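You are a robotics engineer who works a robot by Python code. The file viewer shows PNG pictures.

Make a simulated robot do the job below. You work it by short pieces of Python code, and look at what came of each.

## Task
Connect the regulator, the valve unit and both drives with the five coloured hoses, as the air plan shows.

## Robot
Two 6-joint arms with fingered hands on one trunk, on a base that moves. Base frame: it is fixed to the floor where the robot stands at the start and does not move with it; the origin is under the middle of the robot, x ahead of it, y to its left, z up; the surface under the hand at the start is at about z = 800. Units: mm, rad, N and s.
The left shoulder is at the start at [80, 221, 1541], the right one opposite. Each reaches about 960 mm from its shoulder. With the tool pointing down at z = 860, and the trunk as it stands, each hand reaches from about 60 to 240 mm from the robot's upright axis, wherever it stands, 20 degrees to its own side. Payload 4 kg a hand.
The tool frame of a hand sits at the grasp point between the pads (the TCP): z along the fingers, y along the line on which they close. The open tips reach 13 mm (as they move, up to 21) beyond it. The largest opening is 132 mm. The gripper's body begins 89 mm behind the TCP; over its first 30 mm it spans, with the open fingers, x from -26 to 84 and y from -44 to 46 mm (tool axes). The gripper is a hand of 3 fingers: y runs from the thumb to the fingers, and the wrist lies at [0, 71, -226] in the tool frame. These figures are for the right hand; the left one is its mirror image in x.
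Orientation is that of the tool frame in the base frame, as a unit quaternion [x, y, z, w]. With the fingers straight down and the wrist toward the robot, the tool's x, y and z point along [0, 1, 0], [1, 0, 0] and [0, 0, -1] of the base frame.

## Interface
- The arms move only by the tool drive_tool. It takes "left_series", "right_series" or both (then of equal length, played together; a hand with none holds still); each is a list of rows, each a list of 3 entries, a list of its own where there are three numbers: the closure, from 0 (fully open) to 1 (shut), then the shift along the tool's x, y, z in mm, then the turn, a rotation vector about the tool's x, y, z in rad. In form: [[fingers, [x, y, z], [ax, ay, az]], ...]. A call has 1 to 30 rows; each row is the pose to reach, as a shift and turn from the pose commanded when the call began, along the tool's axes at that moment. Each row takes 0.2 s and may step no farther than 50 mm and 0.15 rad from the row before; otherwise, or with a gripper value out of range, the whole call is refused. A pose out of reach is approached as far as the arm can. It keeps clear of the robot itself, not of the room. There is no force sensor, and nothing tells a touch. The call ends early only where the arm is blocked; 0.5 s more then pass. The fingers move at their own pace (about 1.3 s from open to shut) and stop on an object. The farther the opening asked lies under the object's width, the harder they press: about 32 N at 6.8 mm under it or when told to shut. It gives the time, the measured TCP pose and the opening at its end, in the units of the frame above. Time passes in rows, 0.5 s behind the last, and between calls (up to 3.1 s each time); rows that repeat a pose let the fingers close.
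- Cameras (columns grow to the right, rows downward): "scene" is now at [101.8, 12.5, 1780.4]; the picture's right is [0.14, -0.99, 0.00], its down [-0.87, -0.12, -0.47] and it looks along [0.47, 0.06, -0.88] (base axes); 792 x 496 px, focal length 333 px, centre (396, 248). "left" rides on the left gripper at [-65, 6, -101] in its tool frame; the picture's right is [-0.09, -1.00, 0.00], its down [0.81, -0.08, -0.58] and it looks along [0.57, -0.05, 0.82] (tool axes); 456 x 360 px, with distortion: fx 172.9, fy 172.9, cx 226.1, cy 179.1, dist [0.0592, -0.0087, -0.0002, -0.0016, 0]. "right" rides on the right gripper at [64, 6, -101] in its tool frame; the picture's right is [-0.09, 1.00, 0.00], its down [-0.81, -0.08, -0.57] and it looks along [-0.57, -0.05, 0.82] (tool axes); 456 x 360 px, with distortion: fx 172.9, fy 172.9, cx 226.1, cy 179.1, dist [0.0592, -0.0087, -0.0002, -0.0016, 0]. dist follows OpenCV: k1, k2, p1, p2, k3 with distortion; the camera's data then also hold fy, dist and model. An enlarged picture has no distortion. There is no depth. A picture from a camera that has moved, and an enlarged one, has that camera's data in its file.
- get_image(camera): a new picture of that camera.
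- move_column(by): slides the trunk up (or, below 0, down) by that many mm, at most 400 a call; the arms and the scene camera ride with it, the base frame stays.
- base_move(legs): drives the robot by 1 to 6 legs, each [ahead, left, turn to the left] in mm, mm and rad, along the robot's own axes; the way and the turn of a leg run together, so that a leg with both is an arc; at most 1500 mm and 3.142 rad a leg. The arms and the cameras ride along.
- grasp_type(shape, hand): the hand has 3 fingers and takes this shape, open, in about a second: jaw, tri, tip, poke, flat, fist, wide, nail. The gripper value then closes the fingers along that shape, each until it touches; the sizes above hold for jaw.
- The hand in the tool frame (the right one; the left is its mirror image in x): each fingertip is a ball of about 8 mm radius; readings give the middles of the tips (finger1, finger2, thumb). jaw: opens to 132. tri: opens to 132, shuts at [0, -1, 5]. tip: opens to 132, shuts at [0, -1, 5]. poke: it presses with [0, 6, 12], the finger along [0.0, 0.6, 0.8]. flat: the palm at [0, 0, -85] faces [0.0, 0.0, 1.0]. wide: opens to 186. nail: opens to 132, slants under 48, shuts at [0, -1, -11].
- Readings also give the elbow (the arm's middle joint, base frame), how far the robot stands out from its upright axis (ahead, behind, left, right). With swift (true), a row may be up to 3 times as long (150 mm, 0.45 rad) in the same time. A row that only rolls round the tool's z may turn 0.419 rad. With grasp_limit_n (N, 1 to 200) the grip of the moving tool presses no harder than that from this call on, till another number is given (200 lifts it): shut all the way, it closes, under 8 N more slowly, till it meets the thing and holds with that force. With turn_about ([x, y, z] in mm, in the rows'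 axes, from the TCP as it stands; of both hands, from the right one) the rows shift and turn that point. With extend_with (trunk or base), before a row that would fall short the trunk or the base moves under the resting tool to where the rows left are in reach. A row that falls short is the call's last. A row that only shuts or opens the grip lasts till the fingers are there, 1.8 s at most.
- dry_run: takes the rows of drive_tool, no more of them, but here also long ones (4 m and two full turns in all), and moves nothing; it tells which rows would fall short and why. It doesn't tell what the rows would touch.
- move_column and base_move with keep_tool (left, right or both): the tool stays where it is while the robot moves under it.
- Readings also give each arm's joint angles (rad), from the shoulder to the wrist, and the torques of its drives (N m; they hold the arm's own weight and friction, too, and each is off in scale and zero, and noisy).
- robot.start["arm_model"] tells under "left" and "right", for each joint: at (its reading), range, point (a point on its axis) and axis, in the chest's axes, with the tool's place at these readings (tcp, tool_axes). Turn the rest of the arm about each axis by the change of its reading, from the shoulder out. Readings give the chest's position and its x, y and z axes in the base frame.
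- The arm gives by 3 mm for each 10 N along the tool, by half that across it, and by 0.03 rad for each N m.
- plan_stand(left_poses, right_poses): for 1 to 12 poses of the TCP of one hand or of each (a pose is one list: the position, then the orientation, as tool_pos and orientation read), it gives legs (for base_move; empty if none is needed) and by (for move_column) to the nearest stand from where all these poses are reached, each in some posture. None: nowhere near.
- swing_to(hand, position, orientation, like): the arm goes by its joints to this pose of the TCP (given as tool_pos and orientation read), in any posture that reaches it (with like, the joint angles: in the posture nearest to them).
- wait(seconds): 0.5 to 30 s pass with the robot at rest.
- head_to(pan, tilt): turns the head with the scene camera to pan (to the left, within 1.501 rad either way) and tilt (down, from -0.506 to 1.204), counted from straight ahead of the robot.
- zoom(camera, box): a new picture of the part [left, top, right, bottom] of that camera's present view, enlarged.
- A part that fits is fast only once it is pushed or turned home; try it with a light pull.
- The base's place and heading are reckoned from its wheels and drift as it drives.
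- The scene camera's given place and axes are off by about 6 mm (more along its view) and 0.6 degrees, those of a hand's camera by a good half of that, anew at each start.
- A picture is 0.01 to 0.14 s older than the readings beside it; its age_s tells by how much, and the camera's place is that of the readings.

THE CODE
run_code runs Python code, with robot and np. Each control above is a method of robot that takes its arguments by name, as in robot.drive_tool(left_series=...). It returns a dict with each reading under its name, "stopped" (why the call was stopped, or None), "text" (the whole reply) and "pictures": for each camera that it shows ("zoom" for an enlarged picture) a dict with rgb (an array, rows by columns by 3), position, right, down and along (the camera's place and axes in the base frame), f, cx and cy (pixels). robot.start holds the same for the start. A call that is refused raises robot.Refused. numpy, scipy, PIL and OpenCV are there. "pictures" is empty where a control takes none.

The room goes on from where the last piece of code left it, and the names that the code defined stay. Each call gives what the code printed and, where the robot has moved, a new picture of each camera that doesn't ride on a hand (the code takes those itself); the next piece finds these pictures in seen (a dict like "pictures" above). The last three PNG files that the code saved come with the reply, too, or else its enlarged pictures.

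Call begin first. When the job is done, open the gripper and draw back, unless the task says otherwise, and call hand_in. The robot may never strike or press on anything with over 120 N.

Request:
begin()

```text
The code runs in /workdir/runs/start0.
t: 0.0
left_tool_pos: [221.9, 750.8, 1006.9]
left_orientation: [0.707, 0.707, 0.0, 0.001]
left_opening: 132.2
left_shape: jaw
left_fingertips: [[-11.4, 73.7, 4.7], [11.2, 74.0, 4.8], [0.9, -75.1, 5.0]]
left_joint angles: [1.192, 0.534, 0.0, 1.141, -0.679, -1.892, -1.342]
left_joint torques: [-2.29, 24.99, -1.0, 9.82, -0.48, 0.0, -0.37]
left_elbow: [162.7, 427.7, 1238.7]
right_tool_pos: [629.9, -70.6, 985.8]
right_orientation: [0.707, 0.707, -0.002, 0.0]
right_opening: 131.8
right_shape: jaw
right_fingertips: [[12.0, 74.4, 4.5], [-11.8, 73.8, 4.4], [0.6, -75.5, 4.0]]
right_joint angles: [-0.237, 0.869, 0.0, 0.473, 0.169, -2.019, 0.257]
right_joint torques: [-1.33, 23.9, -2.63, 5.82, 0.28, -0.74, -0.35]
right_elbow: [381.1, -147.4, 1328.3]
trunk travel left (down, up): [-793.0, 47.0]
robot x, y, heading: [-1.7, -0.2, -0.003]
stands out: [762.0, 290.0, 797.0, 304.0]
chest position: [3.3, 1.6, 1541.4]
chest axes: [[1.0, 0.0, -0.0027], [0.0, 1.0, -0.0018], [0.0027, 0.0018, 1.0]]
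head pan, tilt: [0.136, 1.073]
at 0 s; pictures: scene
```

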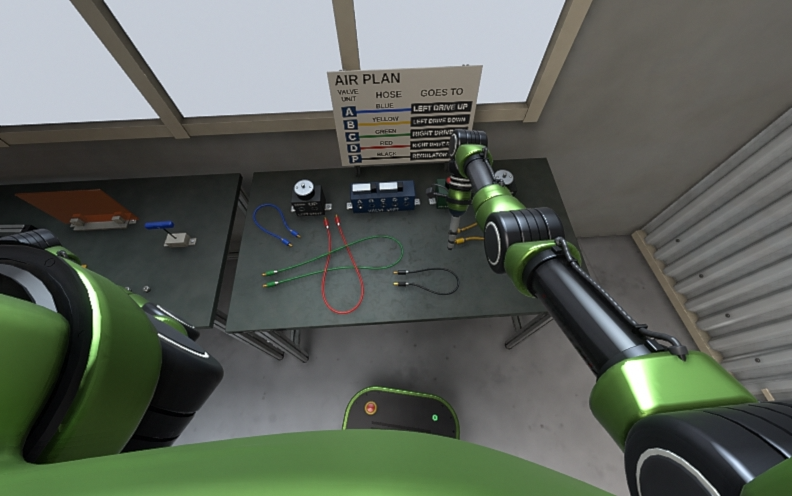

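```python
import numpy as np, json
from PIL import Image
print(robot.start.keys())
print(json.dumps(robot.start['arm_model'],default=str)[:4000])
def save(p,name):
    Image.fromarray(p['rgb']).save(name)
z=robot.zoom(camera='scene',box=[320,55,500,175]); save(z['pictures']['zoom'],'a.png')
print({k:v for k,v in z['pictures']['zoom'].items() if k!='rgb'}, z['pictures']['zoom']['rgb'].shape)
z=robot.zoom(camera='scene',box=[240,160,540,330]); save(z['pictures']['zoom'],'b.png')
r=robot.get_image(camera='right'); save(r['pictures']['right'],'c.png')
print({k:v for k,v in r['pictures']['right'].items() if k!='rgb'})
```

```text
dict_keys(['stopped', 'text', 't', 'left_tool_pos', 'left_orientation', 'left_opening', 'left_shape', 'left_fingertips', 'left_joint angles', 'left_joint torques', 'left_elbow', 'right_tool_pos', 'right_orientation', 'right_opening', 'right_shape', 'right_fingertips', 'right_joint angles', 'right_joint torques', 'right_elbow', 'trunk travel left (down, up)', 'robot x, y, heading', 'stands out', 'chest position', 'chest axes', 'head pan, tilt', 'pictures', 'arm_model'])
{"left": {"at": [1.19241, 0.53337, 0.0, 1.14197, -0.67928, -1.89124, -1.34181], "range": [[-1.8675, 1.8675], [-1.15192, 2.16421], [0.0, 0.0], [0.03491, 2.56563], [-2.86234, 2.86234], [-2.00713, 2.00713], [-3.00197, 3.00197]], "point": [[75.6, 217.8, 104.4], [75.9, 218.0, 0.7], [97.3, 271.3, -96.0], [159.2, 426.1, -302.3], [201.0, 531.0, -328.3], [286.4, 745.8, -303.4], [241.6, 746.0, -357.3]], "axis": [[-0.0027, -0.0018, 1.0], [0.9292, -0.3695, 0.0018], [0.0, 0.0, 0.0], [0.9292, -0.3695, 0.0018], [-0.3672, -0.924, -0.1069], [0.7488, -0.2254, -0.6233], [0.6394, -0.0021, 0.7689]], "slides": [false, false, false, false, false, false, false], "tcp": [216.7, 746.4, -529.4], "tool_axes": [[0.0001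, 1.0, 0.0027], [1.0, -0.0001, 0.0045], [0.0045, 0.0027, -1.0]]}, "right": {"at": [-0.23684, 0.86865, 0.0, 0.47368, 0.16842, -2.01952, 0.25621], "range": [[-1.8675, 1.8675], [-1.15192, 2.16421], [0.0, 0.0], [0.03491, 2.56563], [-2.86234, 2.86234], [-2.00713, 2.00713], [-3.00197, 3.00197]], "point": [[75.6, -223.8, 103.5], [75.9, -223.7, -0.1], [159.6, -203.4, -72.5], [378.6, -150.4, -212.4], [474.0, -127.3, -273.8], [694.4, -74.0, -325.8], [649.6, -73.9, -379.6]], "axis": [[0.0027, 0.0018, -1.0], [0.2346, -0.9721, -0.0012], [0.0, 0.0, 0.0], [0.2346, -0.9721, -0.0012], [0.9474, 0.2289, -0.2235], [0.1948, -0.9669, -0.1646], [-0.6398, 0.002, -0.7686]], "slides": [false, false, false, false, false, false, false], "tcp": [624.5, -73.4, -551.7], "tool_axes": [[0.0, 1.0, 0.0026], [1.0, 0.0, 0.0039], [0.0039, 0.0026, -1.0]]}}
{'position': array([ 101.8,   12.5, 1780.4]), 'right': array([ 0.1362, -0.9907,  0.0015]), 'down': array([-0.8719, -0.1205, -0.4746]), 'along': array([ 0.4703,  0.0634, -0.8802]), 'f': 1375.4, 'cx': 338.1, 'cy': 797.7, 'age_s': 0.081} (496, 792, 3)
{'position': array([ 636.2,   -5.2, 1087.3]), 'right': array([ 9.957e-01, -9.320e-02,  9.000e-04]), 'down': array([-0.0767, -0.814 ,  0.5757]), 'along': array([-0.0528, -0.5733, -0.8177]), 'f': 172.9, 'cx': 226.1, 'cy': 179.1, 'fy': 172.9, 'dist': array([ 0.0592, -0.0087, -0.0002, -0.0016,  0.    ]), 'model': 'radial', 'age_s': 0.073}
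at 0 s; pictures: a.png, b.png, c.png
```

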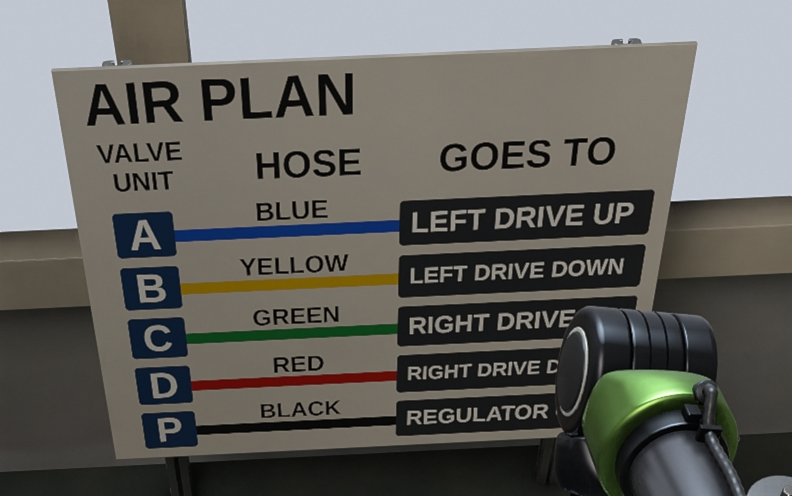

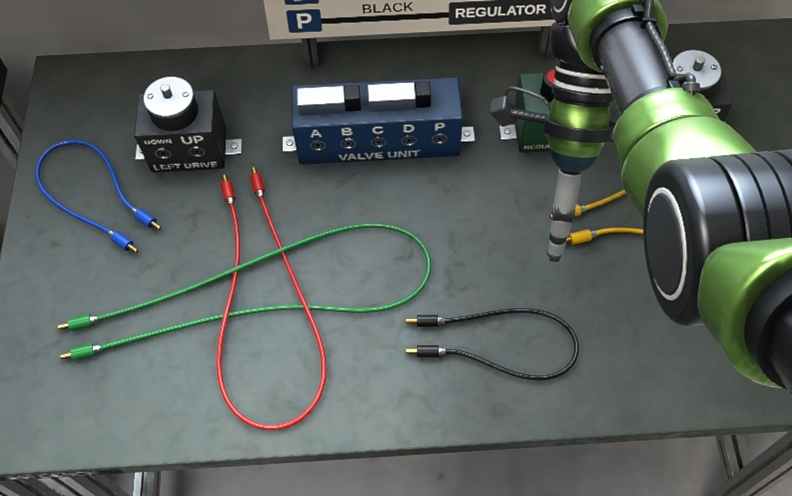

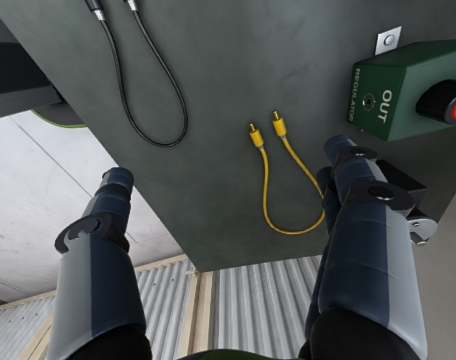

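```python
z=robot.zoom(camera='scene',box=[280,170,360,230]); save(z['pictures']['zoom'],'a.png')
z=robot.zoom(camera='scene',box=[340,170,460,230]); save(z['pictures']['zoom'],'b.png')
z=robot.zoom(camera='right',box=[220,10,456,200]); save(z['pictures']['zoom'],'c.png')
```

```text
at 0 s; pictures: a.png, b.png, c.png
```

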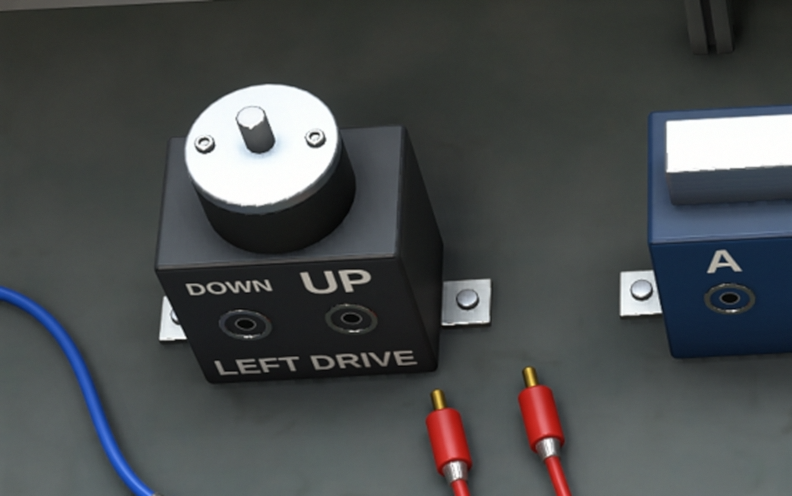

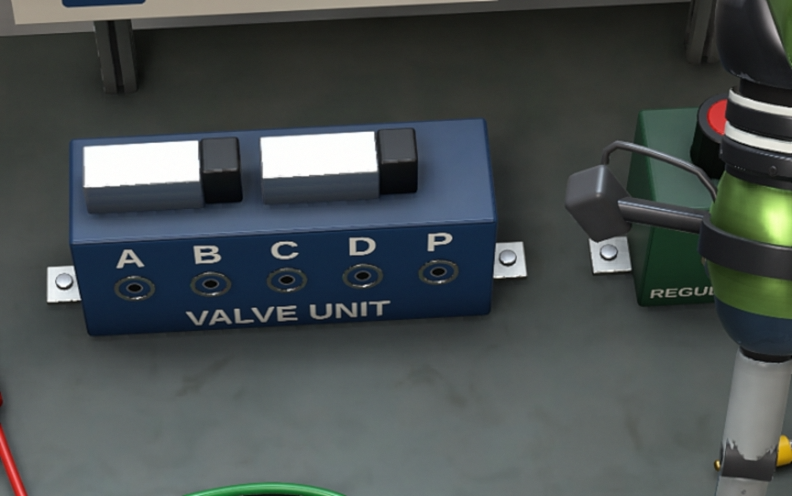

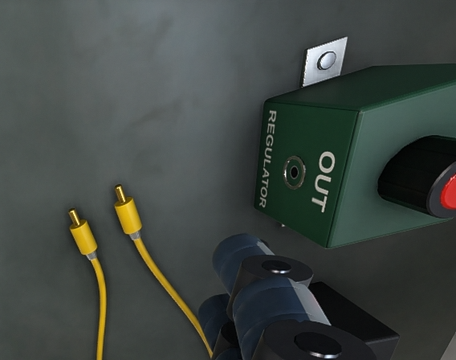

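```python
import cv2, time
from scipy.spatial.transform import Rotation as Rot
np.set_printoptions(precision=2,suppress=True,linewidth=160)
ST={'last':robot.start}
GR={'left':0.0,'right':0.0}
def upd(r):
    if r is not None and 'right_tool_pos' in r: ST['last']=r
    return r
def pose(h):
    r=ST['last']; return np.array(r[h+'_tool_pos'],float), Rot.from_quat(r[h+'_orientation']).as_matrix()
def ray(p,u,v):
    if p.get('dist') is not None:
        K=np.array([[p['f'],0,p['cx']],[0,p.get('fy',p['f']),p['cy']],[0,0,1]])
        x,y=cv2.undistortPoints(np.array([[[u,v]]],float),K,np.array(p['dist'],float))[0,0]
    else:
        x=(u-p['cx'])/p['f']; y=(v-p['cy'])/p['f']
    d=np.array(p['along'])+x*np.array(p['right'])+y*np.array(p['down'])
    return np.array(p['position'],float), d/np.linalg.norm(d)
def onz(p,u,v,z):
    o,d=ray(p,u,v); return o+d*(z-o[2])/d[2]
def onx(p,u,v,x):
    o,d=ray(p,u,v); return o+d*(x-o[0])/d[0]
def proj(p,X):
    X=np.atleast_2d(X)-np.array(p['position'])
    c=np.stack([X@p['right'],X@p['down'],X@p['along']],1)
    if p.get('dist') is not None:
        K=np.array([[p['f'],0,p['cx']],[0,p.get('fy',p['f']),p['cy']],[0,0,1]])
        return cv2.projectPoints(c,np.zeros(3),np.zeros(3),K,np.array(p['dist'],float))[0][:,0]
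    return np.stack([p['cx']+p['f']*c[:,0]/c[:,2],p['cy']+p['f']*c[:,1]/c[:,2]],1)
def tri(rays):
    A=np.zeros((3,3));b=np.zeros(3)
    for o,d in rays:
        M=np.eye(3)-np.outer(d,d);A+=M;b+=M@o
    X=np.linalg.solve(A,b)
    return X,[round(float(np.linalg.norm(np.cross(X-o,d))),2) for o,d in rays]
RD=np.array([[0,1,0],[1,0,0],[0,0,-1.]]).T
def Rz(a): return Rot.from_euler('z',a,degrees=True).as_matrix()
def Ry(a): return Rot.from_euler('y',a,degrees=True).as_matrix()
def Rx(a): return Rot.from_euler('x',a,degrees=True).as_matrix()
def quat(R): return list(Rot.from_matrix(R).as_quat())
CMD={h:pose(h) for h in ('left','right')}
def mkrows(h,wps,step=40,astep=0.13,start=None):
    p0,R0=start or CMD[h]; rows=[]; pa,Ra=p0,R0; g=GR[h]
    for w in wps:
        pb=np.array(w[0],float); Rb=Ra if w[1] is None else w[1]
        if len(w)>2 and w[2] is not None: g=w[2]
        rv=Rot.from_matrix(Ra.T@Rb).as_rotvec()
        n=max(1,int(np.ceil(max(np.linalg.norm(pb-pa)/step,np.linalg.norm(rv)/astep))))
        for i in range(1,n+1):
            p=pa+(pb-pa)*i/n; R=Ra@Rot.from_rotvec(rv*i/n).as_matrix()
            rows.append((g,p,R))
        pa,Ra=pb,Rb
    return rows
def rel(rows,p0,R0):
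    return [[float(g),[float(x) for x in R0.T@(p-p0)],[float(x) for x in Rot.from_matrix(R0.T@R).as_rotvec()]] for g,p,R in rows]
def go(h,wps,step=40,astep=0.13,verbose=True,**kw):
    rows=mkrows(h,wps,step,astep)
    while rows:
        ch,rows=rows[:20],rows[20:]
        r=upd(robot.drive_tool(**{h+'_series':rel(ch,*CMD[h])},**kw))
        GR[h]=ch[-1][0]
        if r['stopped']:
            print('STOPPED',r['stopped']); CMD[h]=pose(h); break
        CMD[h]=(ch[-1][1],ch[-1][2])
    p,R=pose(h)
    if verbose: print(h,'t',r['t'],'pos',p,'err',p-CMD[h][0],'rerr',np.degrees(Rot.from_matrix(R@CMD[h][1].T).as_rotvec()),'open',r[h+'_opening'],'q',r[h+'_joint angles'])
    return r
def dry(h,wps):
    rows=mkrows(h,wps,step=1e4,astep=1.0)
    return robot.dry_run(**{h+'_series':rel(rows,*CMD[h])})['text']
def zm(cam,box,name=None):
    p=robot.zoom(camera=cam,box=[int(round(b)) for b in box])['pictures']['zoom']
    if name: save(p,name)
    return p
def im(cam,name=None):
    p=robot.get_image(camera=cam)['pictures'][cam]
    if name: save(p,name)
    return p
S0=robot.start['pictures']['scene']; R0pic=r['pictures']['right']
for n,uv in dict(blue1=(287,243),blue2=(295,234),red1=(327,225),red2=(338,220),green1=(269,273),green2=(271,285),black1=(401,272),black2=(401,284),yel2=(460,241),tableFL=(227,331),tableBL=(254,172),VL=(353,214),VR=(415,211)).items():
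    print(n,onz(S0,*uv,805))
r=go('right',[([560,-400,1080],RD)])
print(r['text'])
```

```text
blue1 [591.74 447.62 805.  ]
blue2 [629.5  430.83 805.  ]
red1 [679.78 331.38 805.  ]
red2 [705.14 298.2  805.  ]
green1 [477.33 472.74 805.  ]
green2 [438.46 453.54 805.  ]
black1 [538.58  54.98 805.  ]
black2 [497.64  49.65 805.  ]
yel2 [ 679.05 -127.19  805.  ]
tableFL [281.09 536.09 805.  ]
tableBL [873.7  661.08 805.  ]
VL [737.03 251.35 805.  ]
VR [779.71  36.36 805.  ]
right t 0.7 pos [630.  -70.8 985.8] err [ 70.  329.2 -94.2] rerr [-0.08  0.24  0.  ] open 131.8 q [-0.234, 0.869, 0.0, 0.473, 0.166, -2.021, 0.253]
t: 0.7
left_tool_pos: [222.2, 750.8, 1006.8]
left_orientation: [0.707, 0.707, 0.0, 0.001]
left_opening: 132.2
left_shape: jaw
left_fingertips: [[-11.4, 73.7, 4.7], [11.2, 74.0, 4.8], [0.9, -75.1, 5.0]]
left_joint angles: [1.192, 0.534, 0.0, 1.138, -0.679, -1.892, -1.34]
left_joint torques: [-2.04, 25.76, -0.71, 9.98, -0.49, -0.04, -0.41]
left_elbow: [165.6, 427.8, 1235.6]
right_tool_pos: [630.0, -70.8, 985.8]
right_orientation: [0.707, 0.707, -0.002, -0.001]
right_opening: 131.8
right_shape: jaw
right_fingertips: [[12.0, 74.4, 4.5], [-11.8, 73.8, 4.4], [0.6, -75.5, 4.0]]
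right_joint angles: [-0.234, 0.869, 0.0, 0.473, 0.166, -2.021, 0.253]
right_joint torques: [-1.18, 23.57, -2.7, 6.0, 0.26, -0.82, -0.29]
right_elbow: [381.8, -150.1, 1327.8]
right hand out of reach, approached as far as the arm can: row 1 (row 1: joint 5 at its end (1 is at the shoulder); short by 37.0 mm and 0.0 rad)
right joints allow a turn about the tool's z of: [2.618, -3.316]
trunk travel left (down, up): [-793.0, 47.0]
robot x, y, heading: [-1.7, -0.2, -0.003]
stands out: [763.0, 290.0, 797.0, 304.0]
chest position: [3.3, 1.5, 1541.4]
chest axes: [[1.0, 0.0, -0.0027], [0.0, 1.0, -0.0018], [0.0027, 0.0018, 1.0]]
head pan, tilt: [0.136, 1.073]
at 1 s; pictures: scene
```

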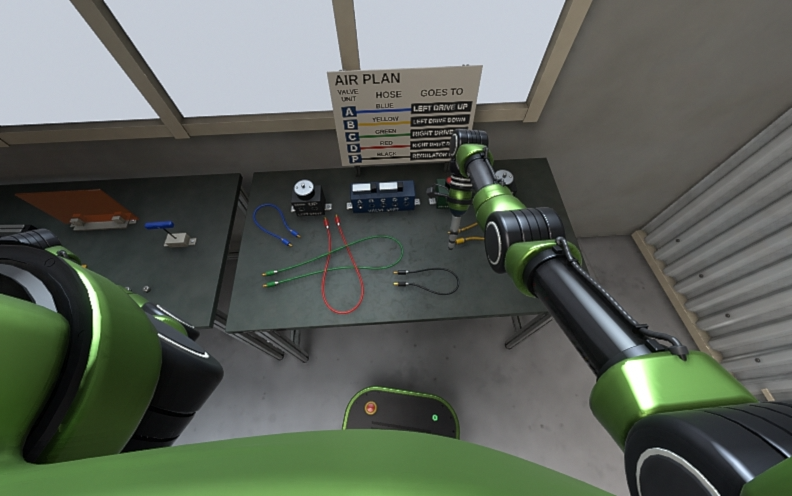

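```python
from scipy.optimize import least_squares
AM=robot.start['arm_model']
IDX=[0,1,3,4,5,6]
def fk(h,q,allp=False):
    m=AM[h]; R=np.eye(3); t=np.zeros(3); pts=[]
    for i in range(7):
        a=np.array(m['axis'][i]); p=np.array(m['point'][i])
        pts.append(R@p+t)
        if np.linalg.norm(a)<0.5: continue
        Ri=Rot.from_rotvec(a/np.linalg.norm(a)*(q[i]-m['at'][i])).as_matrix()
        t=t+R@(p-Ri@p); R=R@Ri
    P=R@np.array(m['tcp'])+t; RR=R@Rot.from_matrix(np.array(m['tool_axes']).T).as_matrix()
    return (P,RR,pts) if allp else (P,RR)
def chest():
    r=ST['last']; return np.array(r['chest position']), np.array(r['chest axes']).T
def ik(h,P,R,q0,ch=None):
    cp,cR=ch or chest()
    Pc=cR.T@(np.array(P)-cp); Rc=cR.T@R
    rg=np.array(AM[h]['range'])[IDX]
    def f(x):
        q=np.zeros(7);q[IDX]=x; p,r=fk(h,q)
        return np.r_[p-Pc,300*Rot.from_matrix(r@Rc.T).as_rotvec()]
    x0=np.clip(np.array(q0)[IDX],rg[:,0]+1e-3,rg[:,1]-1e-3)
    s=least_squares(f,x0,bounds=(rg[:,0],rg[:,1]),max_nfev=60)
    q=np.zeros(7);q[IDX]=s.x
    return q,np.linalg.norm(s.fun),float(np.min(np.minimum(s.x-rg[:,0],rg[:,1]-s.x)))
def iks(h,P,R,ch=None,n=14):
    rng=np.random.default_rng(0); out=[]; rg=np.array(AM[h]['range'])
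    for k in range(n):
        q,e,m=ik(h,P,R,rng.uniform(rg[:,0],rg[:,1])*0.8,ch)
        if e<1 and not any(np.abs(q-o[0]).max()<0.05 for o in out): out.append((q,round(m,2)))
    return out
CMD['right']=pose('right')
cp,cR=chest()
for h in('left','right'):
    P,R=fk(h,ST['last'][h+'_joint angles']); print(h,cR@P+cp,pose(h)[0])
def RT(h,yaw=0,tilt=0):
    # plug axis along yaw (deg, 0=+x); camera behind; tilt = fingers lean toward the plug tip
    if h=='right': R=np.array([[-1,0,0],[0,1,0],[0,0,-1.]]).T
    else: R=np.array([[1,0,0],[0,-1,0],[0,0,-1.]]).T
    return Rz(yaw)@Ry(-tilt)@R
t0=time.time()
for h in('right','left'):
  for P in([740,150,845],[760,-250,845],[700,380,845]):
    for tilt in (0,25):
        print(h,P,tilt,iks(h,P,RT(h,0,tilt)))
print(time.time()-t0)
```

```text
left [ 218.59  746.34 1009.14] [ 222.2  750.8 1006.8]
right [626.5  -74.8  988.23] [630.  -70.8 985.8]
right [740, 150, 845] 0 []
right [740, 150, 845] 25 []
right [760, -250, 845] 0 []
right [760, -250, 845] 25 []
right [700, 380, 845] 0 []
right [700, 380, 845] 25 []
left [740, 150, 845] 0 []
left [740, 150, 845] 25 []
left [760, -250, 845] 0 []
left [760, -250, 845] 25 []
left [700, 380, 845] 0 []
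left [700, 380, 845] 25 []
22.01312232017517
at 1 s; pictures: none, as the robot has not moved
```

```python
def rod(a,t):
    K=np.array([[0,-a[2],a[1]],[a[2],0,-a[0]],[-a[1],a[0],0]])
    return np.eye(3)+np.sin(t)*K+(1-np.cos(t))*K@K
MM={}
for h in AM:
    m=AM[h]; ax=np.array(m['axis'])[IDX]; ax/=np.linalg.norm(ax,axis=1)[:,None]
    MM[h]=dict(ax=ax,pt=np.array(m['point'])[IDX],at=np.array(m['at'])[IDX],rg=np.array(m['range'])[IDX],tcp=np.array(m['tcp']),R=Rot.from_matrix(np.array(m['tool_axes']).T).as_matrix())
def fkj(h,x):
    m=MM[h]; R=np.eye(3); t=np.zeros(3); ps=[]; as_=[]
    for i in range(6):
        a=m['ax'][i]; p=m['pt'][i]
        ps.append(R@p+t); as_.append(R@a)
        Ri=rod(a,x[i]-m['at'][i]); t=t+R@(p-Ri@p); R=R@Ri
    P=R@m['tcp']+t; ps=np.array(ps); as_=np.array(as_)
    J=np.vstack([np.cross(as_,P-ps).T,300*as_.T])
    return P,R@m['R'],J,ps
def logR(R):
    c=np.clip((np.trace(R)-1)/2,-1,1); t=np.arccos(c); v=np.array([R[2,1]-R[1,2],R[0,2]-R[2,0],R[1,0]-R[0,1]])
    s=np.sin(t)
    return v*(0.5 if s<1e-6 else t/(2*s))
def ik(h,P,R,q0,ch=None):
    cp,cR=ch or chest()
    Pc=cR.T@(np.array(P)-cp); Rc=cR.T@R; rg=MM[h]['rg']
    x=np.array(q0,float); x=x[IDX] if len(x)==7 else x
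    for it in range(40):
        p,r,J,_=fkj(h,x); e=np.r_[Pc-p,300*logR(Rc@r.T)]; en=np.linalg.norm(e)
        if en<0.05: break
        dx=np.linalg.solve(J.T@J+(10+en*2)*np.eye(6),J.T@e); dx*=min(1,0.6/np.abs(dx).max())
        x=np.clip(x+dx,rg[:,0],rg[:,1])
    q=np.zeros(7);q[IDX]=x
    return q,en,float(np.min(np.minimum(x-rg[:,0],rg[:,1]-x)))
def iks(h,P,R,ch=None,n=16):
    rng=np.random.default_rng(0); out=[]; rg=MM[h]['rg']
    for k in range(n):
        q,e,m=ik(h,P,R,rng.uniform(rg[:,0],rg[:,1])*0.8,ch)
        if e<1 and not any(np.abs(q-o[0]).max()<0.05 for o in out): out.append((q,round(m,2)))
    return out
print('table front',onz(S0,227,331,800),onz(S0,400,321,800),onz(S0,540,313,800),'back',onz(S0,254,172,800),onz(S0,548,158,800))
print('base front',onz(S0,400,388,300),onz(S0,400,388,200))
t0=time.time()
for cz in (1541,1400,1250):
  ch=(np.array([0,0,cz]),np.eye(3))
  for P in([450,-200,845],[600,-200,845],[450,100,845],[600,100,845],[600,-450,845]):
    for tilt in (0,25):
        print(cz,P,tilt,iks('right',P,RT('right',0,tilt),ch))
print(time.time()-t0)
```

```text
table front [282.01 538.78 800.  ] [381.38  37.46 800.  ] [ 463.75 -379.56  800.  ] back [877.66 664.4  800.  ] [1104.56 -452.79  800.  ]
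base front [245.96  13.6  300.  ] [255.7   13.67 200.  ]
1541 [450, -200, 845] 0 [(array([-0.25,  0.04,  0.  ,  1.35,  2.47,  1.59,  1.87]), 0.4), (array([-0.25,  0.04,  0.  ,  1.35, -0.67, -1.59, -1.27]), 0.42)]
1541 [450, -200, 845] 25 [(array([-0.33, -0.18,  0.  ,  1.52,  2.31,  1.31,  2.27]), 0.55), (array([-0.33, -0.18,  0.  ,  1.52, -0.83, -1.31, -0.87]), 0.7)]
1541 [600, -200, 845] 0 [(array([-0.18,  0.58,  0.  ,  0.55,  2.43,  1.35,  1.99]), 0.43), (array([-0.18,  0.58,  0.  ,  0.55, -0.71, -1.35, -1.16]), 0.52)]
1541 [600, -200, 845] 25 [(array([-0.22,  0.23,  0.  ,  1.05,  2.29,  1.19,  2.24]), 0.57), (array([-0.22,  0.23,  0.  ,  1.05, -0.85, -1.19, -0.9 ]), 0.82)]
1541 [450, 100, 845] 0 [(array([-0.81,  0.68,  0.  ,  0.37,  2.68,  1.6 ,  2.5 ]), 0.18), (array([-0.81,  0.68,  0.  ,  0.37, -0.46, -1.59, -0.64]), 0.33)]
1541 [450, 100, 845] 25 [(array([-0.96,  0.39,  0.  ,  0.81,  2.45,  1.64,  2.8 ]), 0.2), (array([-0.96,  0.39,  0.  ,  0.81, -0.69, -1.64, -0.34]), 0.37)]
1541 [600, 100, 845] 0 []
1541 [600, 100, 845] 25 []
1541 [600, -450, 845] 0 [(array([0.29, 0.76, 0.  , 0.21, 2.28, 0.95, 1.8 ]), 0.18), (array([ 0.29,  0.76,  0.  ,  0.21, -0.86, -0.95, -1.34]), 0.18)]
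1541 [600, -450, 845] 25 [(array([0.35, 0.29, 0.  , 0.97, 2.36, 0.77, 1.82]), 0.51), (array([ 0.35,  0.29,  0.  ,  0.97, -0.78, -0.77, -1.32]), 0.93)]
1400 [450, -200, 845] 0 [(array([-0.25,  0.02,  0.  ,  1.79,  2.42,  1.91,  1.6 ]), 0.09), (array([-0.25,  0.02,  0.  ,  1.79, -0.72, -1.91, -1.54]), 0.09)]
1400 [450, -200, 845] 25 [(array([-0.33, -0.23,  0.  ,  1.98,  2.35,  1.59,  1.97]), 0.41), (array([-0.33, -0.23,  0.  ,  1.98, -0.79, -1.59, -1.17]), 0.41)]
1400 [600, -200, 845] 0 [(array([-0.18,  0.42,  0.  ,  1.25,  2.44,  1.76,  1.64]), 0.24), (array([-0.18,  0.42,  0.  ,  1.25, -0.7 , -1.76, -1.5 ]), 0.24)]
1400 [600, -200, 845] 25 [(array([-0.22,  0.15,  0.  ,  1.57,  2.37,  1.5 ,  1.91]), 0.5), (array([-0.22,  0.15,  0.  ,  1.57, -0.78, -1.5 , -1.23]), 0.51)]
1400 [450, 100, 845] 0 []
1400 [450, 100, 845] 25 [(array([-0.96,  0.27,  0.  ,  1.4 ,  2.37,  2.  ,  2.47]), 0.01), (array([-0.96,  0.27,  0.  ,  1.4 , -0.77, -2.  , -0.67]), 0.01)]
1400 [600, 100, 845] 0 []
1400 [600, 100, 845] 25 [(array([-0.74,  0.6 ,  0.  ,  0.89,  2.37,  1.72,  2.45]), 0.29), (array([-0.74,  0.6 ,  0.  ,  0.89, -0.77, -1.72, -0.69]), 0.29)]
1400 [600, -450, 845] 0 [(array([0.29, 0.47, 0.  , 1.18, 2.47, 1.45, 1.3 ]), 0.39), (array([ 0.29,  0.47,  0.  ,  1.18, -0.67, -1.45, -1.84]), 0.56)]
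1400 [600, -450, 845] 25 [(array([0.35, 0.2 , 0.  , 1.51, 2.56, 1.13, 1.47]), 0.3), (array([ 0.35,  0.2 ,  0.  ,  1.51, -0.58, -1.13, -1.67]), 0.87)]
1250 [450, -200, 845] 0 []
1250 [450, -200, 845] 25 [(array([-0.33, -0.11,  0.  ,  2.32,  2.28,  1.92,  1.62]), 0.09), (array([-0.33, -0.11,  0.  ,  2.32, -0.86, -1.92, -1.52]), 0.09)]
1250 [600, -200, 845] 0 []
1250 [600, -200, 845] 25 [(array([-0.22,  0.25,  0.  ,  1.89,  2.34,  1.8 ,  1.62]), 0.21), (array([-0.22,  0.25,  0.  ,  1.89, -0.8 , -1.8 , -1.52]), 0.21)]
1250 [450, 100, 845] 0 []
1250 [450, 100, 845] 25 []
1250 [600, 100, 845] 0 []
1250 [600, 100, 845] 25 []
1250 [600, -450, 845] 0 [(array([0.29, 0.54, 0.  , 1.51, 2.46, 1.76, 1.05]), 0.25), (array([ 0.29,  0.54,  0.  ,  1.51, -0.68, -1.76, -2.09]), 0.25)]
1250 [600, -450, 845] 25 [(array([ 0.35,  0.29,  0.  ,  1.83, -0.52, -1.49, -1.89]), 0.52), (array([0.35, 0.29, 0.  , 1.83, 2.62, 1.49, 1.25]), 0.24)]
7.874836444854736
at 1 s; pictures: none, as the robot has not moved
```

```python
def chk(h,wps,step=40,astep=0.13,ch=None,q0=None,start=None,verbose=True):
    rows=mkrows(h,wps,step,astep,start); q=np.array(q0 if q0 is not None else ST['last'][h+'_joint angles']); mm=9; me=0; dq=0
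    for g,p,R in rows:
        qn,e,m=ik(h,p,R,q,ch); dq=max(dq,np.abs(qn-q).max()); q=qn; mm=min(mm,m); me=max(me,e)
    if verbose: print('chk',h,'maxerr %.1f margin %.2f dq %.2f'%(me,mm,dq),q)
    return me<1.5
def go(h,wps,step=40,astep=0.13,verbose=True,**kw):
    rows=mkrows(h,wps,step,astep); ST['ok']=True
    while rows:
        ch,rows=rows[:25],rows[25:]
        r=upd(robot.drive_tool(**{h+'_series':rel(ch,*CMD[h])},**kw))
        GR[h]=ch[-1][0]
        if r['stopped'] or 'out of reach' in r['text'] or 'short by' in r['text']:
            print('STOPPED',r['stopped'],[l for l in r['text'].split('\n') if 'reach' in l or 'short' in l or 'block' in l]); CMD[h]=pose(h); ST['ok']=False; break
        CMD[h]=(ch[-1][1],ch[-1][2])
    p,R=pose(h)
    if verbose: print(h,'t',r['t'],'pos',p,'err',p-CMD[h][0],'rerr',np.degrees(Rot.from_matrix(R@CMD[h][1].T).as_rotvec()),'open',r[h+'_opening'],'q',r[h+'_joint angles'])
    return r
w=[([620,-90,985],Rz(25)@Ry(-8)@RD),([480,-380,1010],RT('right',0,25))]
if chk('right',w):
    r=go('right',w)
    z=zm('scene',[320,55,500,175],'a.png'); z2=zm('scene',[400,150,570,270],'b.png'); im('right','c.png')
```

```text
chk right maxerr 50.5 margin 0.00 dq 0.18 [ 0.28 -0.16  0.    1.99 -0.59 -1.27 -1.67]
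at 1 s; pictures: none, as the robot has not moved
```

```python
for w in ([([630,-70,985],Rz(0)@Ry(-15)@RD),([480,-380,1010],RT('right',0,25))],
          [([630,-70,985],Ry(-15)@RD),([600,-200,985],Ry(-25)@Rz(30)@RD),([480,-380,1010],RT('right',0,25))],
          [([630,-70,985],Ry(15)@RD),([480,-380,1010],RT('right',0,25))]):
    chk('right',w); print(dry('right',w)[:600])
```

```text
chk right maxerr 47.3 margin 0.00 dq 0.21 [ 0.28 -0.16  0.    1.99 -0.59 -1.27 -1.67]
right hand would fall short: row 1, 2, 3 (row 1: joint 5 at its end (1 is at the shoulder); short by 1.0 mm and 0.262 rad; another posture of the arm reaches the last pose; with extend_with the robot looks for a place from which the rows are in reach)
right fingertips at the last pose, as now bent (base frame): [[470.0, -308.0, 1001.0], [491.0, -308.0, 1011.0], [480.0, -457.0, 1007.0]]
chk right maxerr 18.5 margin 0.00 dq 0.21 [ 0.28 -0.16  0.    1.99 -0.59 -1.27 -1.67]
right hand would fall short: row 1, 2, 3, 4 (row 1: joint 5 at its end (1 is at the shoulder); short by 1.0 mm and 0.262 rad; another posture of the arm reaches the last pose; with extend_with the robot looks for a place from which the rows are in reach)
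right fingertips at the last pose, as now bent (base frame): [[470.0, -308.0, 1001.0], [491.0, -308.0, 1011.0], [480.0, -457.0, 1007.0]]
chk right maxerr 118.4 margin 0.00 dq 0.39 [ 0.28 -0.16  0.    1.99 -0.59 -1.27 -1.67]
right hand would fall short: row 1, 2, 3 (row 1: the arm is stretched; short by 1.0 mm and 0.227 rad; another posture of the arm reaches the last pose; with extend_with the robot looks for a place from which the rows are in reach)
right fingertips at the last pose, as now bent (base frame): [[470.0, -308.0, 1001.0], [491.0, -308.0, 1011.0], [480.0, -457.0, 1007.0]]
at 1 s; pictures: scene
```

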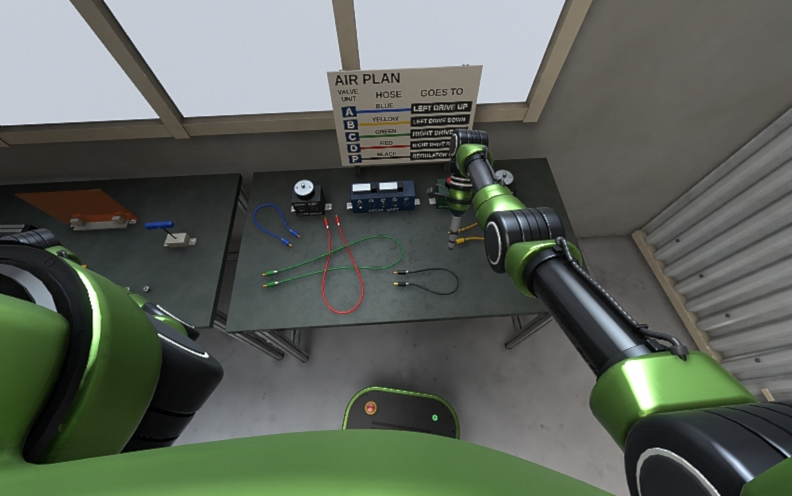

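```python
def jpath(h,qb,n=12,qa=None):
    qa=np.array(qa if qa is not None else ST['last'][h+'_joint angles']); cp,cR=chest()
    p0,R0=fk(h,qa); off=CMD[h][0]-(cR@p0+cp); out=[]
    for i in range(1,n+1):
        p,R=fk(h,qa+(qb-qa)*i/n); out.append((cR@p+cp+off*(1-i/n),cR@R))
    return out
qb,e,m=ik('right',[480,-380,1010],RT('right',0,25),[0.28,-0.16,0,1.99,-0.59,-1.27,-1.67])
w=jpath('right',qb)
for p,R in w: print(p,R[:,2])
print(dry('right',w)[:300])
```

```text
[646.06 -92.94 966.94] [ 0.11  0.06 -0.99]
[ 657.06 -116.77  953.1 ] [ 0.21  0.11 -0.97]
[ 662.52 -141.87  943.82] [ 0.29  0.16 -0.94]
[ 662.2  -167.85  938.6 ] [ 0.36  0.19 -0.91]
[ 656.09 -194.38  936.93] [ 0.41  0.22 -0.89]
[ 644.38 -221.18  938.41] [ 0.45  0.23 -0.86]
[ 627.41 -248.08  942.74] [ 0.47  0.24 -0.85]
[ 605.63 -274.94  949.84] [ 0.48  0.22 -0.85]
[ 579.53 -301.69  959.76] [ 0.48  0.2  -0.86]
[ 549.6  -328.22  972.79] [ 0.47  0.15 -0.87]
[ 516.29 -354.4   989.35] [ 0.45  0.08 -0.89]
[ 479.99 -380.   1010.  ] [ 0.42 -0.   -0.91]
every row is in reach
right fingertips at the last pose, as now bent (base frame): [[470.0, -308.0, 1001.0], [491.0, -308.0, 1011.0], [480.0, -457.0, 1007.0]]
at 1 s; pictures: scene
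```

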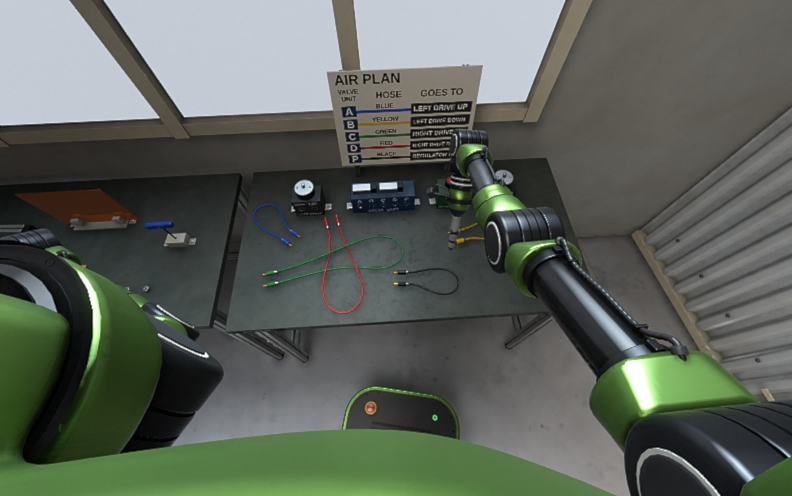

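```python
r=go('right',w)
z=zm('scene',[320,55,500,175],'a.png'); z2=zm('scene',[400,150,570,270],'b.png'); im('right','c.png')
```

```text
right t 6.8 pos [ 477.3 -381.7 1008. ] err [-2.69 -1.7  -2.  ] rerr [-0.14 -0.29  0.09] open 131.8 q [0.297, -0.175, 0.0, 1.993, -0.578, -1.251, -1.681]
at 7 s; pictures: scene, a.png, b.png, c.png
```

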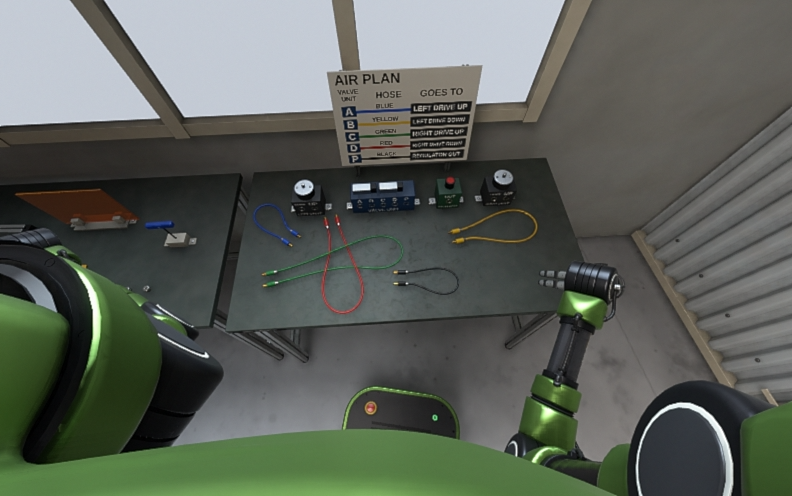

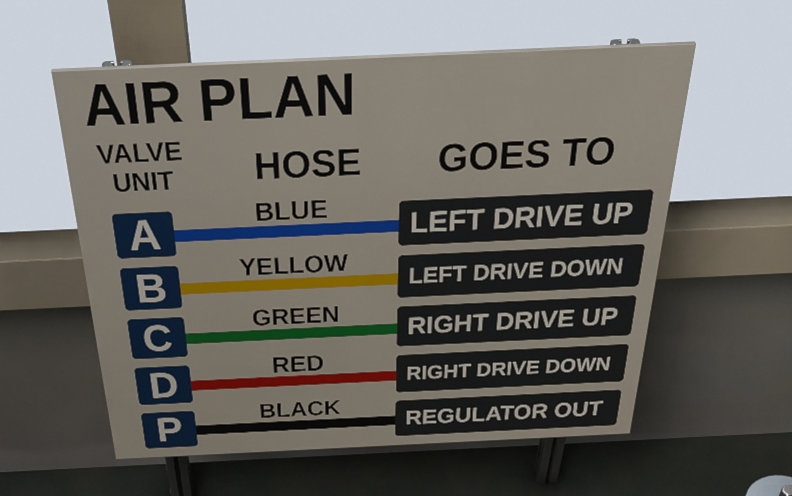

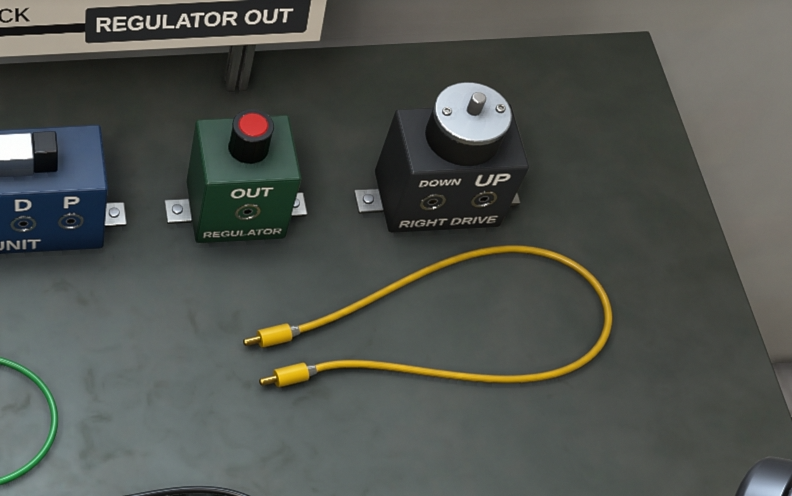

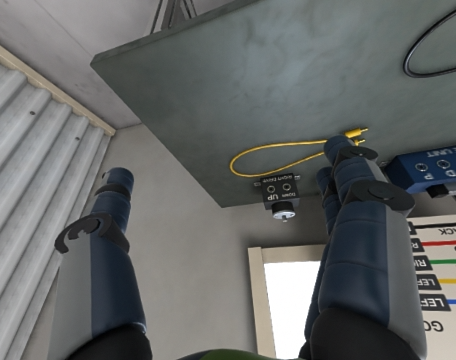

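```python
def grip(h,g,n=1,**kw):
    r=upd(robot.drive_tool(**{h+'_series':[[float(g),[0,0,0],[0,0,0]]]*n},**kw)); GR[h]=g
    return r
ims=[]
for sh in('tip','nail','tri'):
    upd(robot.grasp_type(shape=sh,hand='right'))
    for g in (0.5,0.75,0.88,1.0):
        r=grip('right',g); print(sh,g,r['right_opening'],r['right_fingertips'],r['t'])
        if g==0.88: ims.append(np.rot90(im('right')['rgb'],2))
Image.fromarray(np.hstack(ims)).save('a.png')
zm('scene',[250,200,420,320],'b.png');
```

```text
tip 0.5 55.2 [[11.6, 36.2, 5.1], [-12.0, 36.4, 4.5], [-0.1, -35.6, 2.8]] 9.1
tip 0.75 31.9 [[12.3, 23.2, 4.8], [-12.0, 24.1, 4.7], [-0.3, -25.4, 4.1]] 10.4
tip 0.88 15.2 [[11.6, 13.7, 4.2], [-11.8, 13.9, 4.1], [0.5, -14.3, 3.1]] 11.7
tip 1.0 0.1 [[12.5, 1.8, 4.5], [-11.5, 1.8, 3.4], [0.4, -1.1, 0.8]] 12.9
nail 0.5 66.2 [[12.2, 39.9, 1.3], [-12.4, 39.7, 0.4], [-1.3, -42.1, 1.2]] 15.7
nail 0.75 33.1 [[11.7, 24.3, -11.4], [-11.9, 23.9, -11.0], [0.3, -24.8, -12.6]] 17.0
nail 0.88 16.1 [[12.2, 14.6, -11.6], [-12.8, 14.8, -10.8], [0.0, -17.4, -11.6]] 18.4
nail 1.0 0.0 [[12.0, 2.0, -14.2], [-12.2, 1.9, -14.1], [0.4, 0.2, -17.1]] 19.7
tri 0.5 65.7 [[13.5, 41.3, 4.7], [-11.5, 41.4, 4.5], [0.9, -41.8, 3.7]] 22.5
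tri 0.75 30.8 [[12.9, 20.7, 4.4], [-12.3, 21.6, 4.3], [0.0, -19.2, 1.7]] 23.5
tri 0.88 15.0 [[12.7, 16.2, 5.5], [-12.3, 15.5, 5.4], [0.1, -16.8, 3.9]] 25.0
tri 1.0 0.0 [[12.6, 1.8, 3.4], [-12.4, 2.3, 2.8], [-0.2, 1.2, 0.2]] 26.2
at 26 s; pictures: scene, a.png, b.png
```

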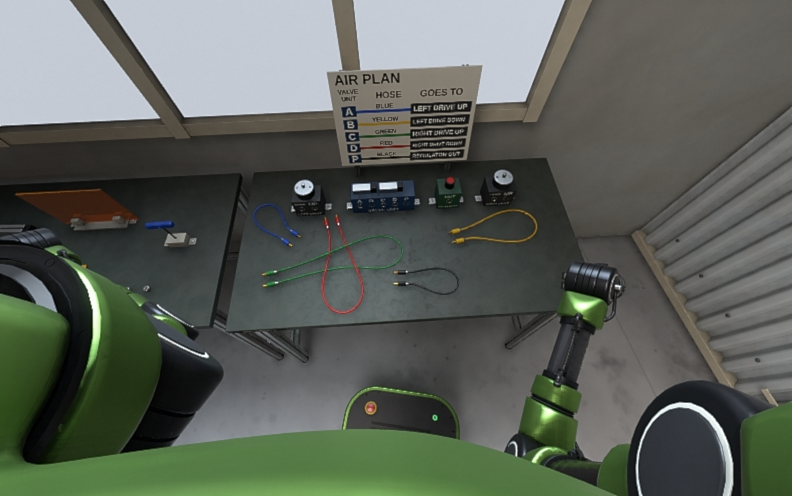

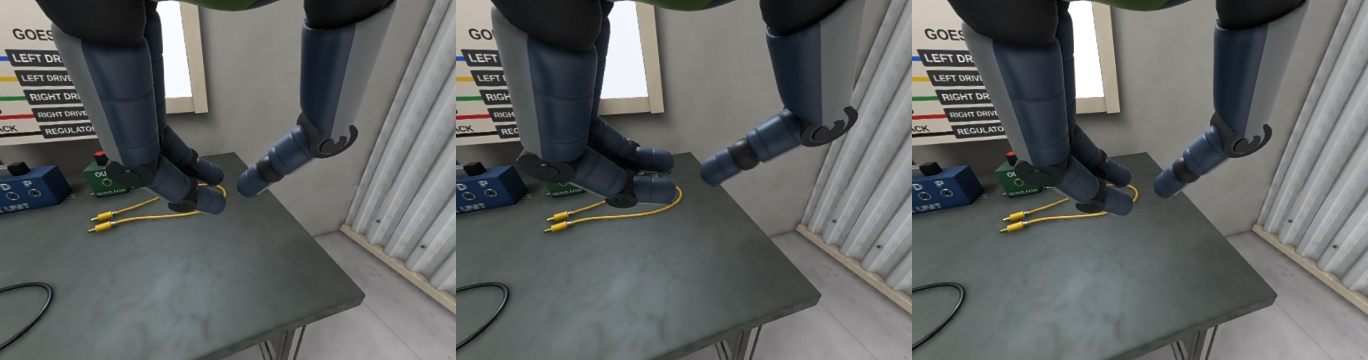

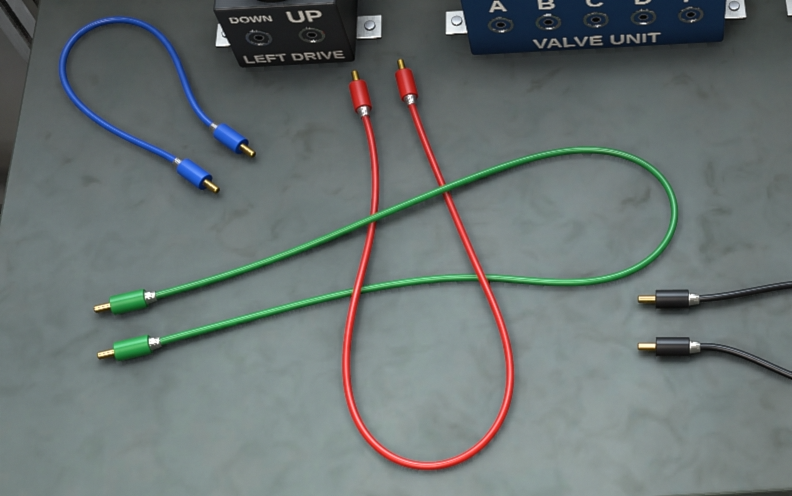

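```python
upd(robot.grasp_type(shape='jaw',hand='right'))
for g in (0.5,0.75,0.88):
    r=grip('right',g); print(g,r['right_opening'],r['right_fingertips'],r['t'])
p=zm('right',[100,60,380,300]); Image.fromarray(np.rot90(p['rgb'],2)).save('a.png')
Z1=zm('scene',[385,262,425,292],'b.png'); print({k:v for k,v in Z1.items() if k!='rgb'})
Z2=zm('scene',[345,175,425,220],'c.png')
```

```text
0.5 66.3 [[12.1, 41.6, 5.7], [-12.7, 40.8, 4.6], [0.2, -42.6, 4.3]] 29.0
0.75 31.4 [[11.7, 24.4, 5.0], [-11.9, 23.9, 5.8], [0.1, -24.6, 4.2]] 30.3
0.88 16.1 [[12.2, 16.7, 5.1], [-12.2, 13.8, 4.3], [0.1, -15.2, 3.0]] 31.2
{'position': array([  99.5,   11.4, 1780.5]), 'right': array([ 0.14, -0.99,  0.  ]), 'down': array([-0.87, -0.12, -0.48]), 'along': array([ 0.47,  0.06, -0.88]), 'f': 5324.1, 'cx': 252.0, 'cy': -216.0, 'age_s': 0.078}
at 31 s; pictures: scene, a.png, b.png, c.png
```

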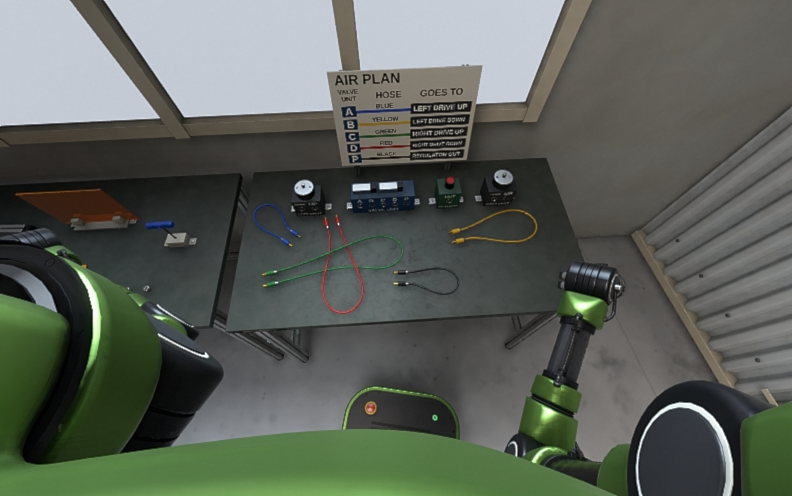

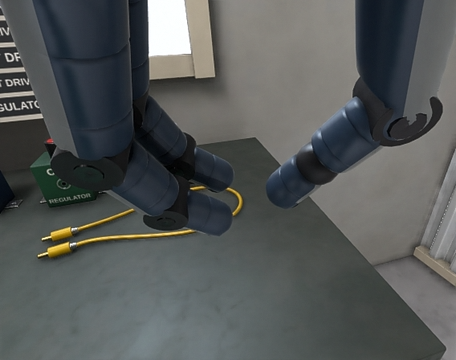

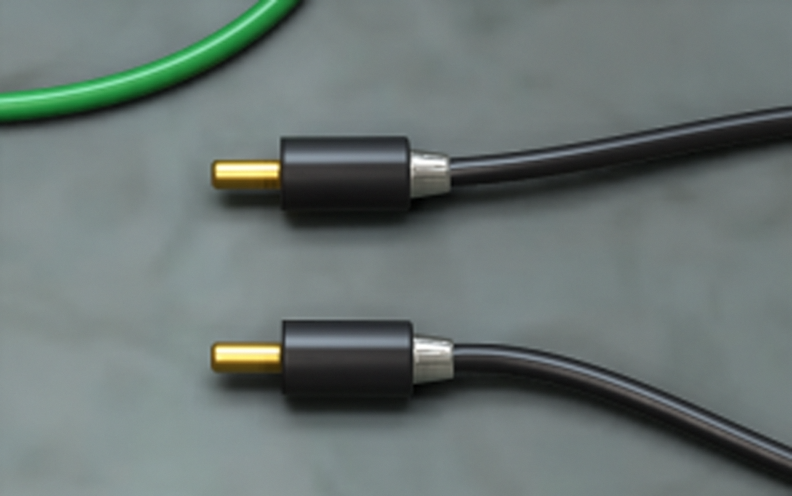

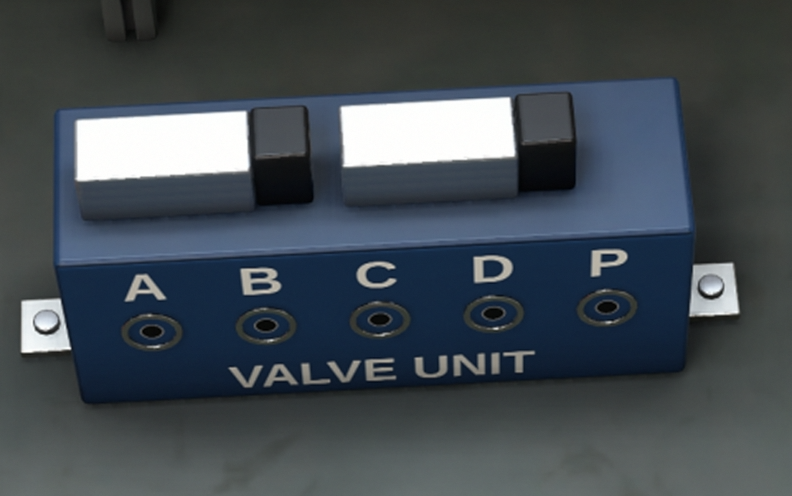

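```python
def tool_cam(p,h):
    P,R=pose(h); q=dict(p); q['position']=R.T@(np.array(p['position'])-P)
    for k in('right','down','along'): q[k]=R.T@np.array(p[k])
    return q
pt=tool_cam(p,'right'); print(pt['position'],pt['right'],pt['down'],pt['along'],pt['f'],p['rgb'].shape)
H,W=p['rgb'].shape[:2]
for n,(u,v),x in [('PIP',(82,165),22),('DIP',(165,218),20),('tip',(215,214),12),('tipend',(232,220),12),('f2 tip',(218,173),-12),('th knuckle',(405,125),10),('th2',(318,167),6),('th tip',(283,190),0),('prox top',(85,20),12),('th prox',(395,20),0)]:
    print(n,onx(pt,W-1-u,H-1-v,x))
S1=im('scene')
zm('scene',[530,245,630,310],'a.png');
```

```text
[  63.26    6.   -102.03] [-0.1  1.  -0. ] [-0.81 -0.08 -0.58] [-0.57 -0.05  0.82] 265.8 (360, 456, 3)
PIP [ 22.    39.98 -54.6 ]
DIP [ 20.    29.54 -22.5 ]
tip [12.   14.22 -7.53]
tipend [12.    7.74 -1.01]
f2 tip [-12.    12.67  -2.74]
th knuckle [ 10.   -45.28 -47.83]
th2 [  6.   -25.33 -25.39]
th tip [  0.   -15.95  -2.26]
prox top [ 12.    29.08 -80.65]
th prox [  0.   -34.96 -72.58]
at 31 s; pictures: a.png
```

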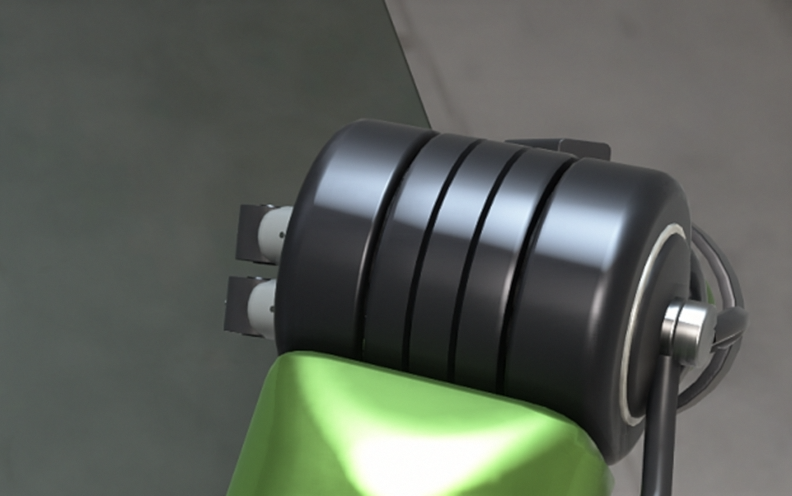

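```python
CMD['left']=pose('left')
qb,e,m=ik('left',[400,480,1030],RT('left',0,20),[0.5,-0.16,0,1.99,-0.59,-1.27,-1.67]); print(qb,e,m)
w=jpath('left',qb)
for p,R in w: print(p,R[:,2])
print(dry('left',w)[:300])
for n,uv in dict(lbFR=(211,327),lbBR=(241,174),bolt=(145,288),guard=(130,222),block=(178,243)).items(): print(n,onz(S1,*uv,800))
```

```text
[ 0.66 -0.17  0.    2.08 -0.38 -1.24 -2.1 ] 0.00018989532760720784 0.48980896785719663
[247.65 734.72 998.4 ] [ 0.04  0.01 -1.  ]
[271.52 716.77 991.85] [ 0.08  0.01 -1.  ]
[293.54 697.05 987.14] [ 0.12  0.01 -0.99]
[313.6  675.83 984.29] [ 0.15  0.01 -0.99]
[331.63 653.33 983.31] [ 0.18  0.01 -0.98]
[347.56 629.81 984.21] [ 0.21  0.   -0.98]
[361.39 605.51 987.  ] [ 0.23 -0.   -0.97]
[373.11 580.66 991.7 ] [ 0.25 -0.   -0.97]
[382.77 555.49 998.33] [ 0.28 -0.   -0.96]
[ 390.43  530.2  1006.91] [ 0.3  -0.   -0.95]
[ 396.14  504.98 1017.46] [ 0.32 -0.   -0.95]
[ 400.  480. 1030.] [ 0.34  0.   -0.94]
every row is in reach
left fingertips at the last pose, as now bent (base frame): [[389.0, 404.0, 1022.0], [412.0, 404.0, 1031.0], [400.0, 553.0, 1028.0]]
lbFR [286.06 590.03 800.  ]
lbBR [861.6  710.51 800.  ]
bolt [375.65 844.54 800.  ]
guard [ 600.33 1017.38  800.  ]
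block [543.5  813.97 800.  ]
at 31 s; pictures: scene
```

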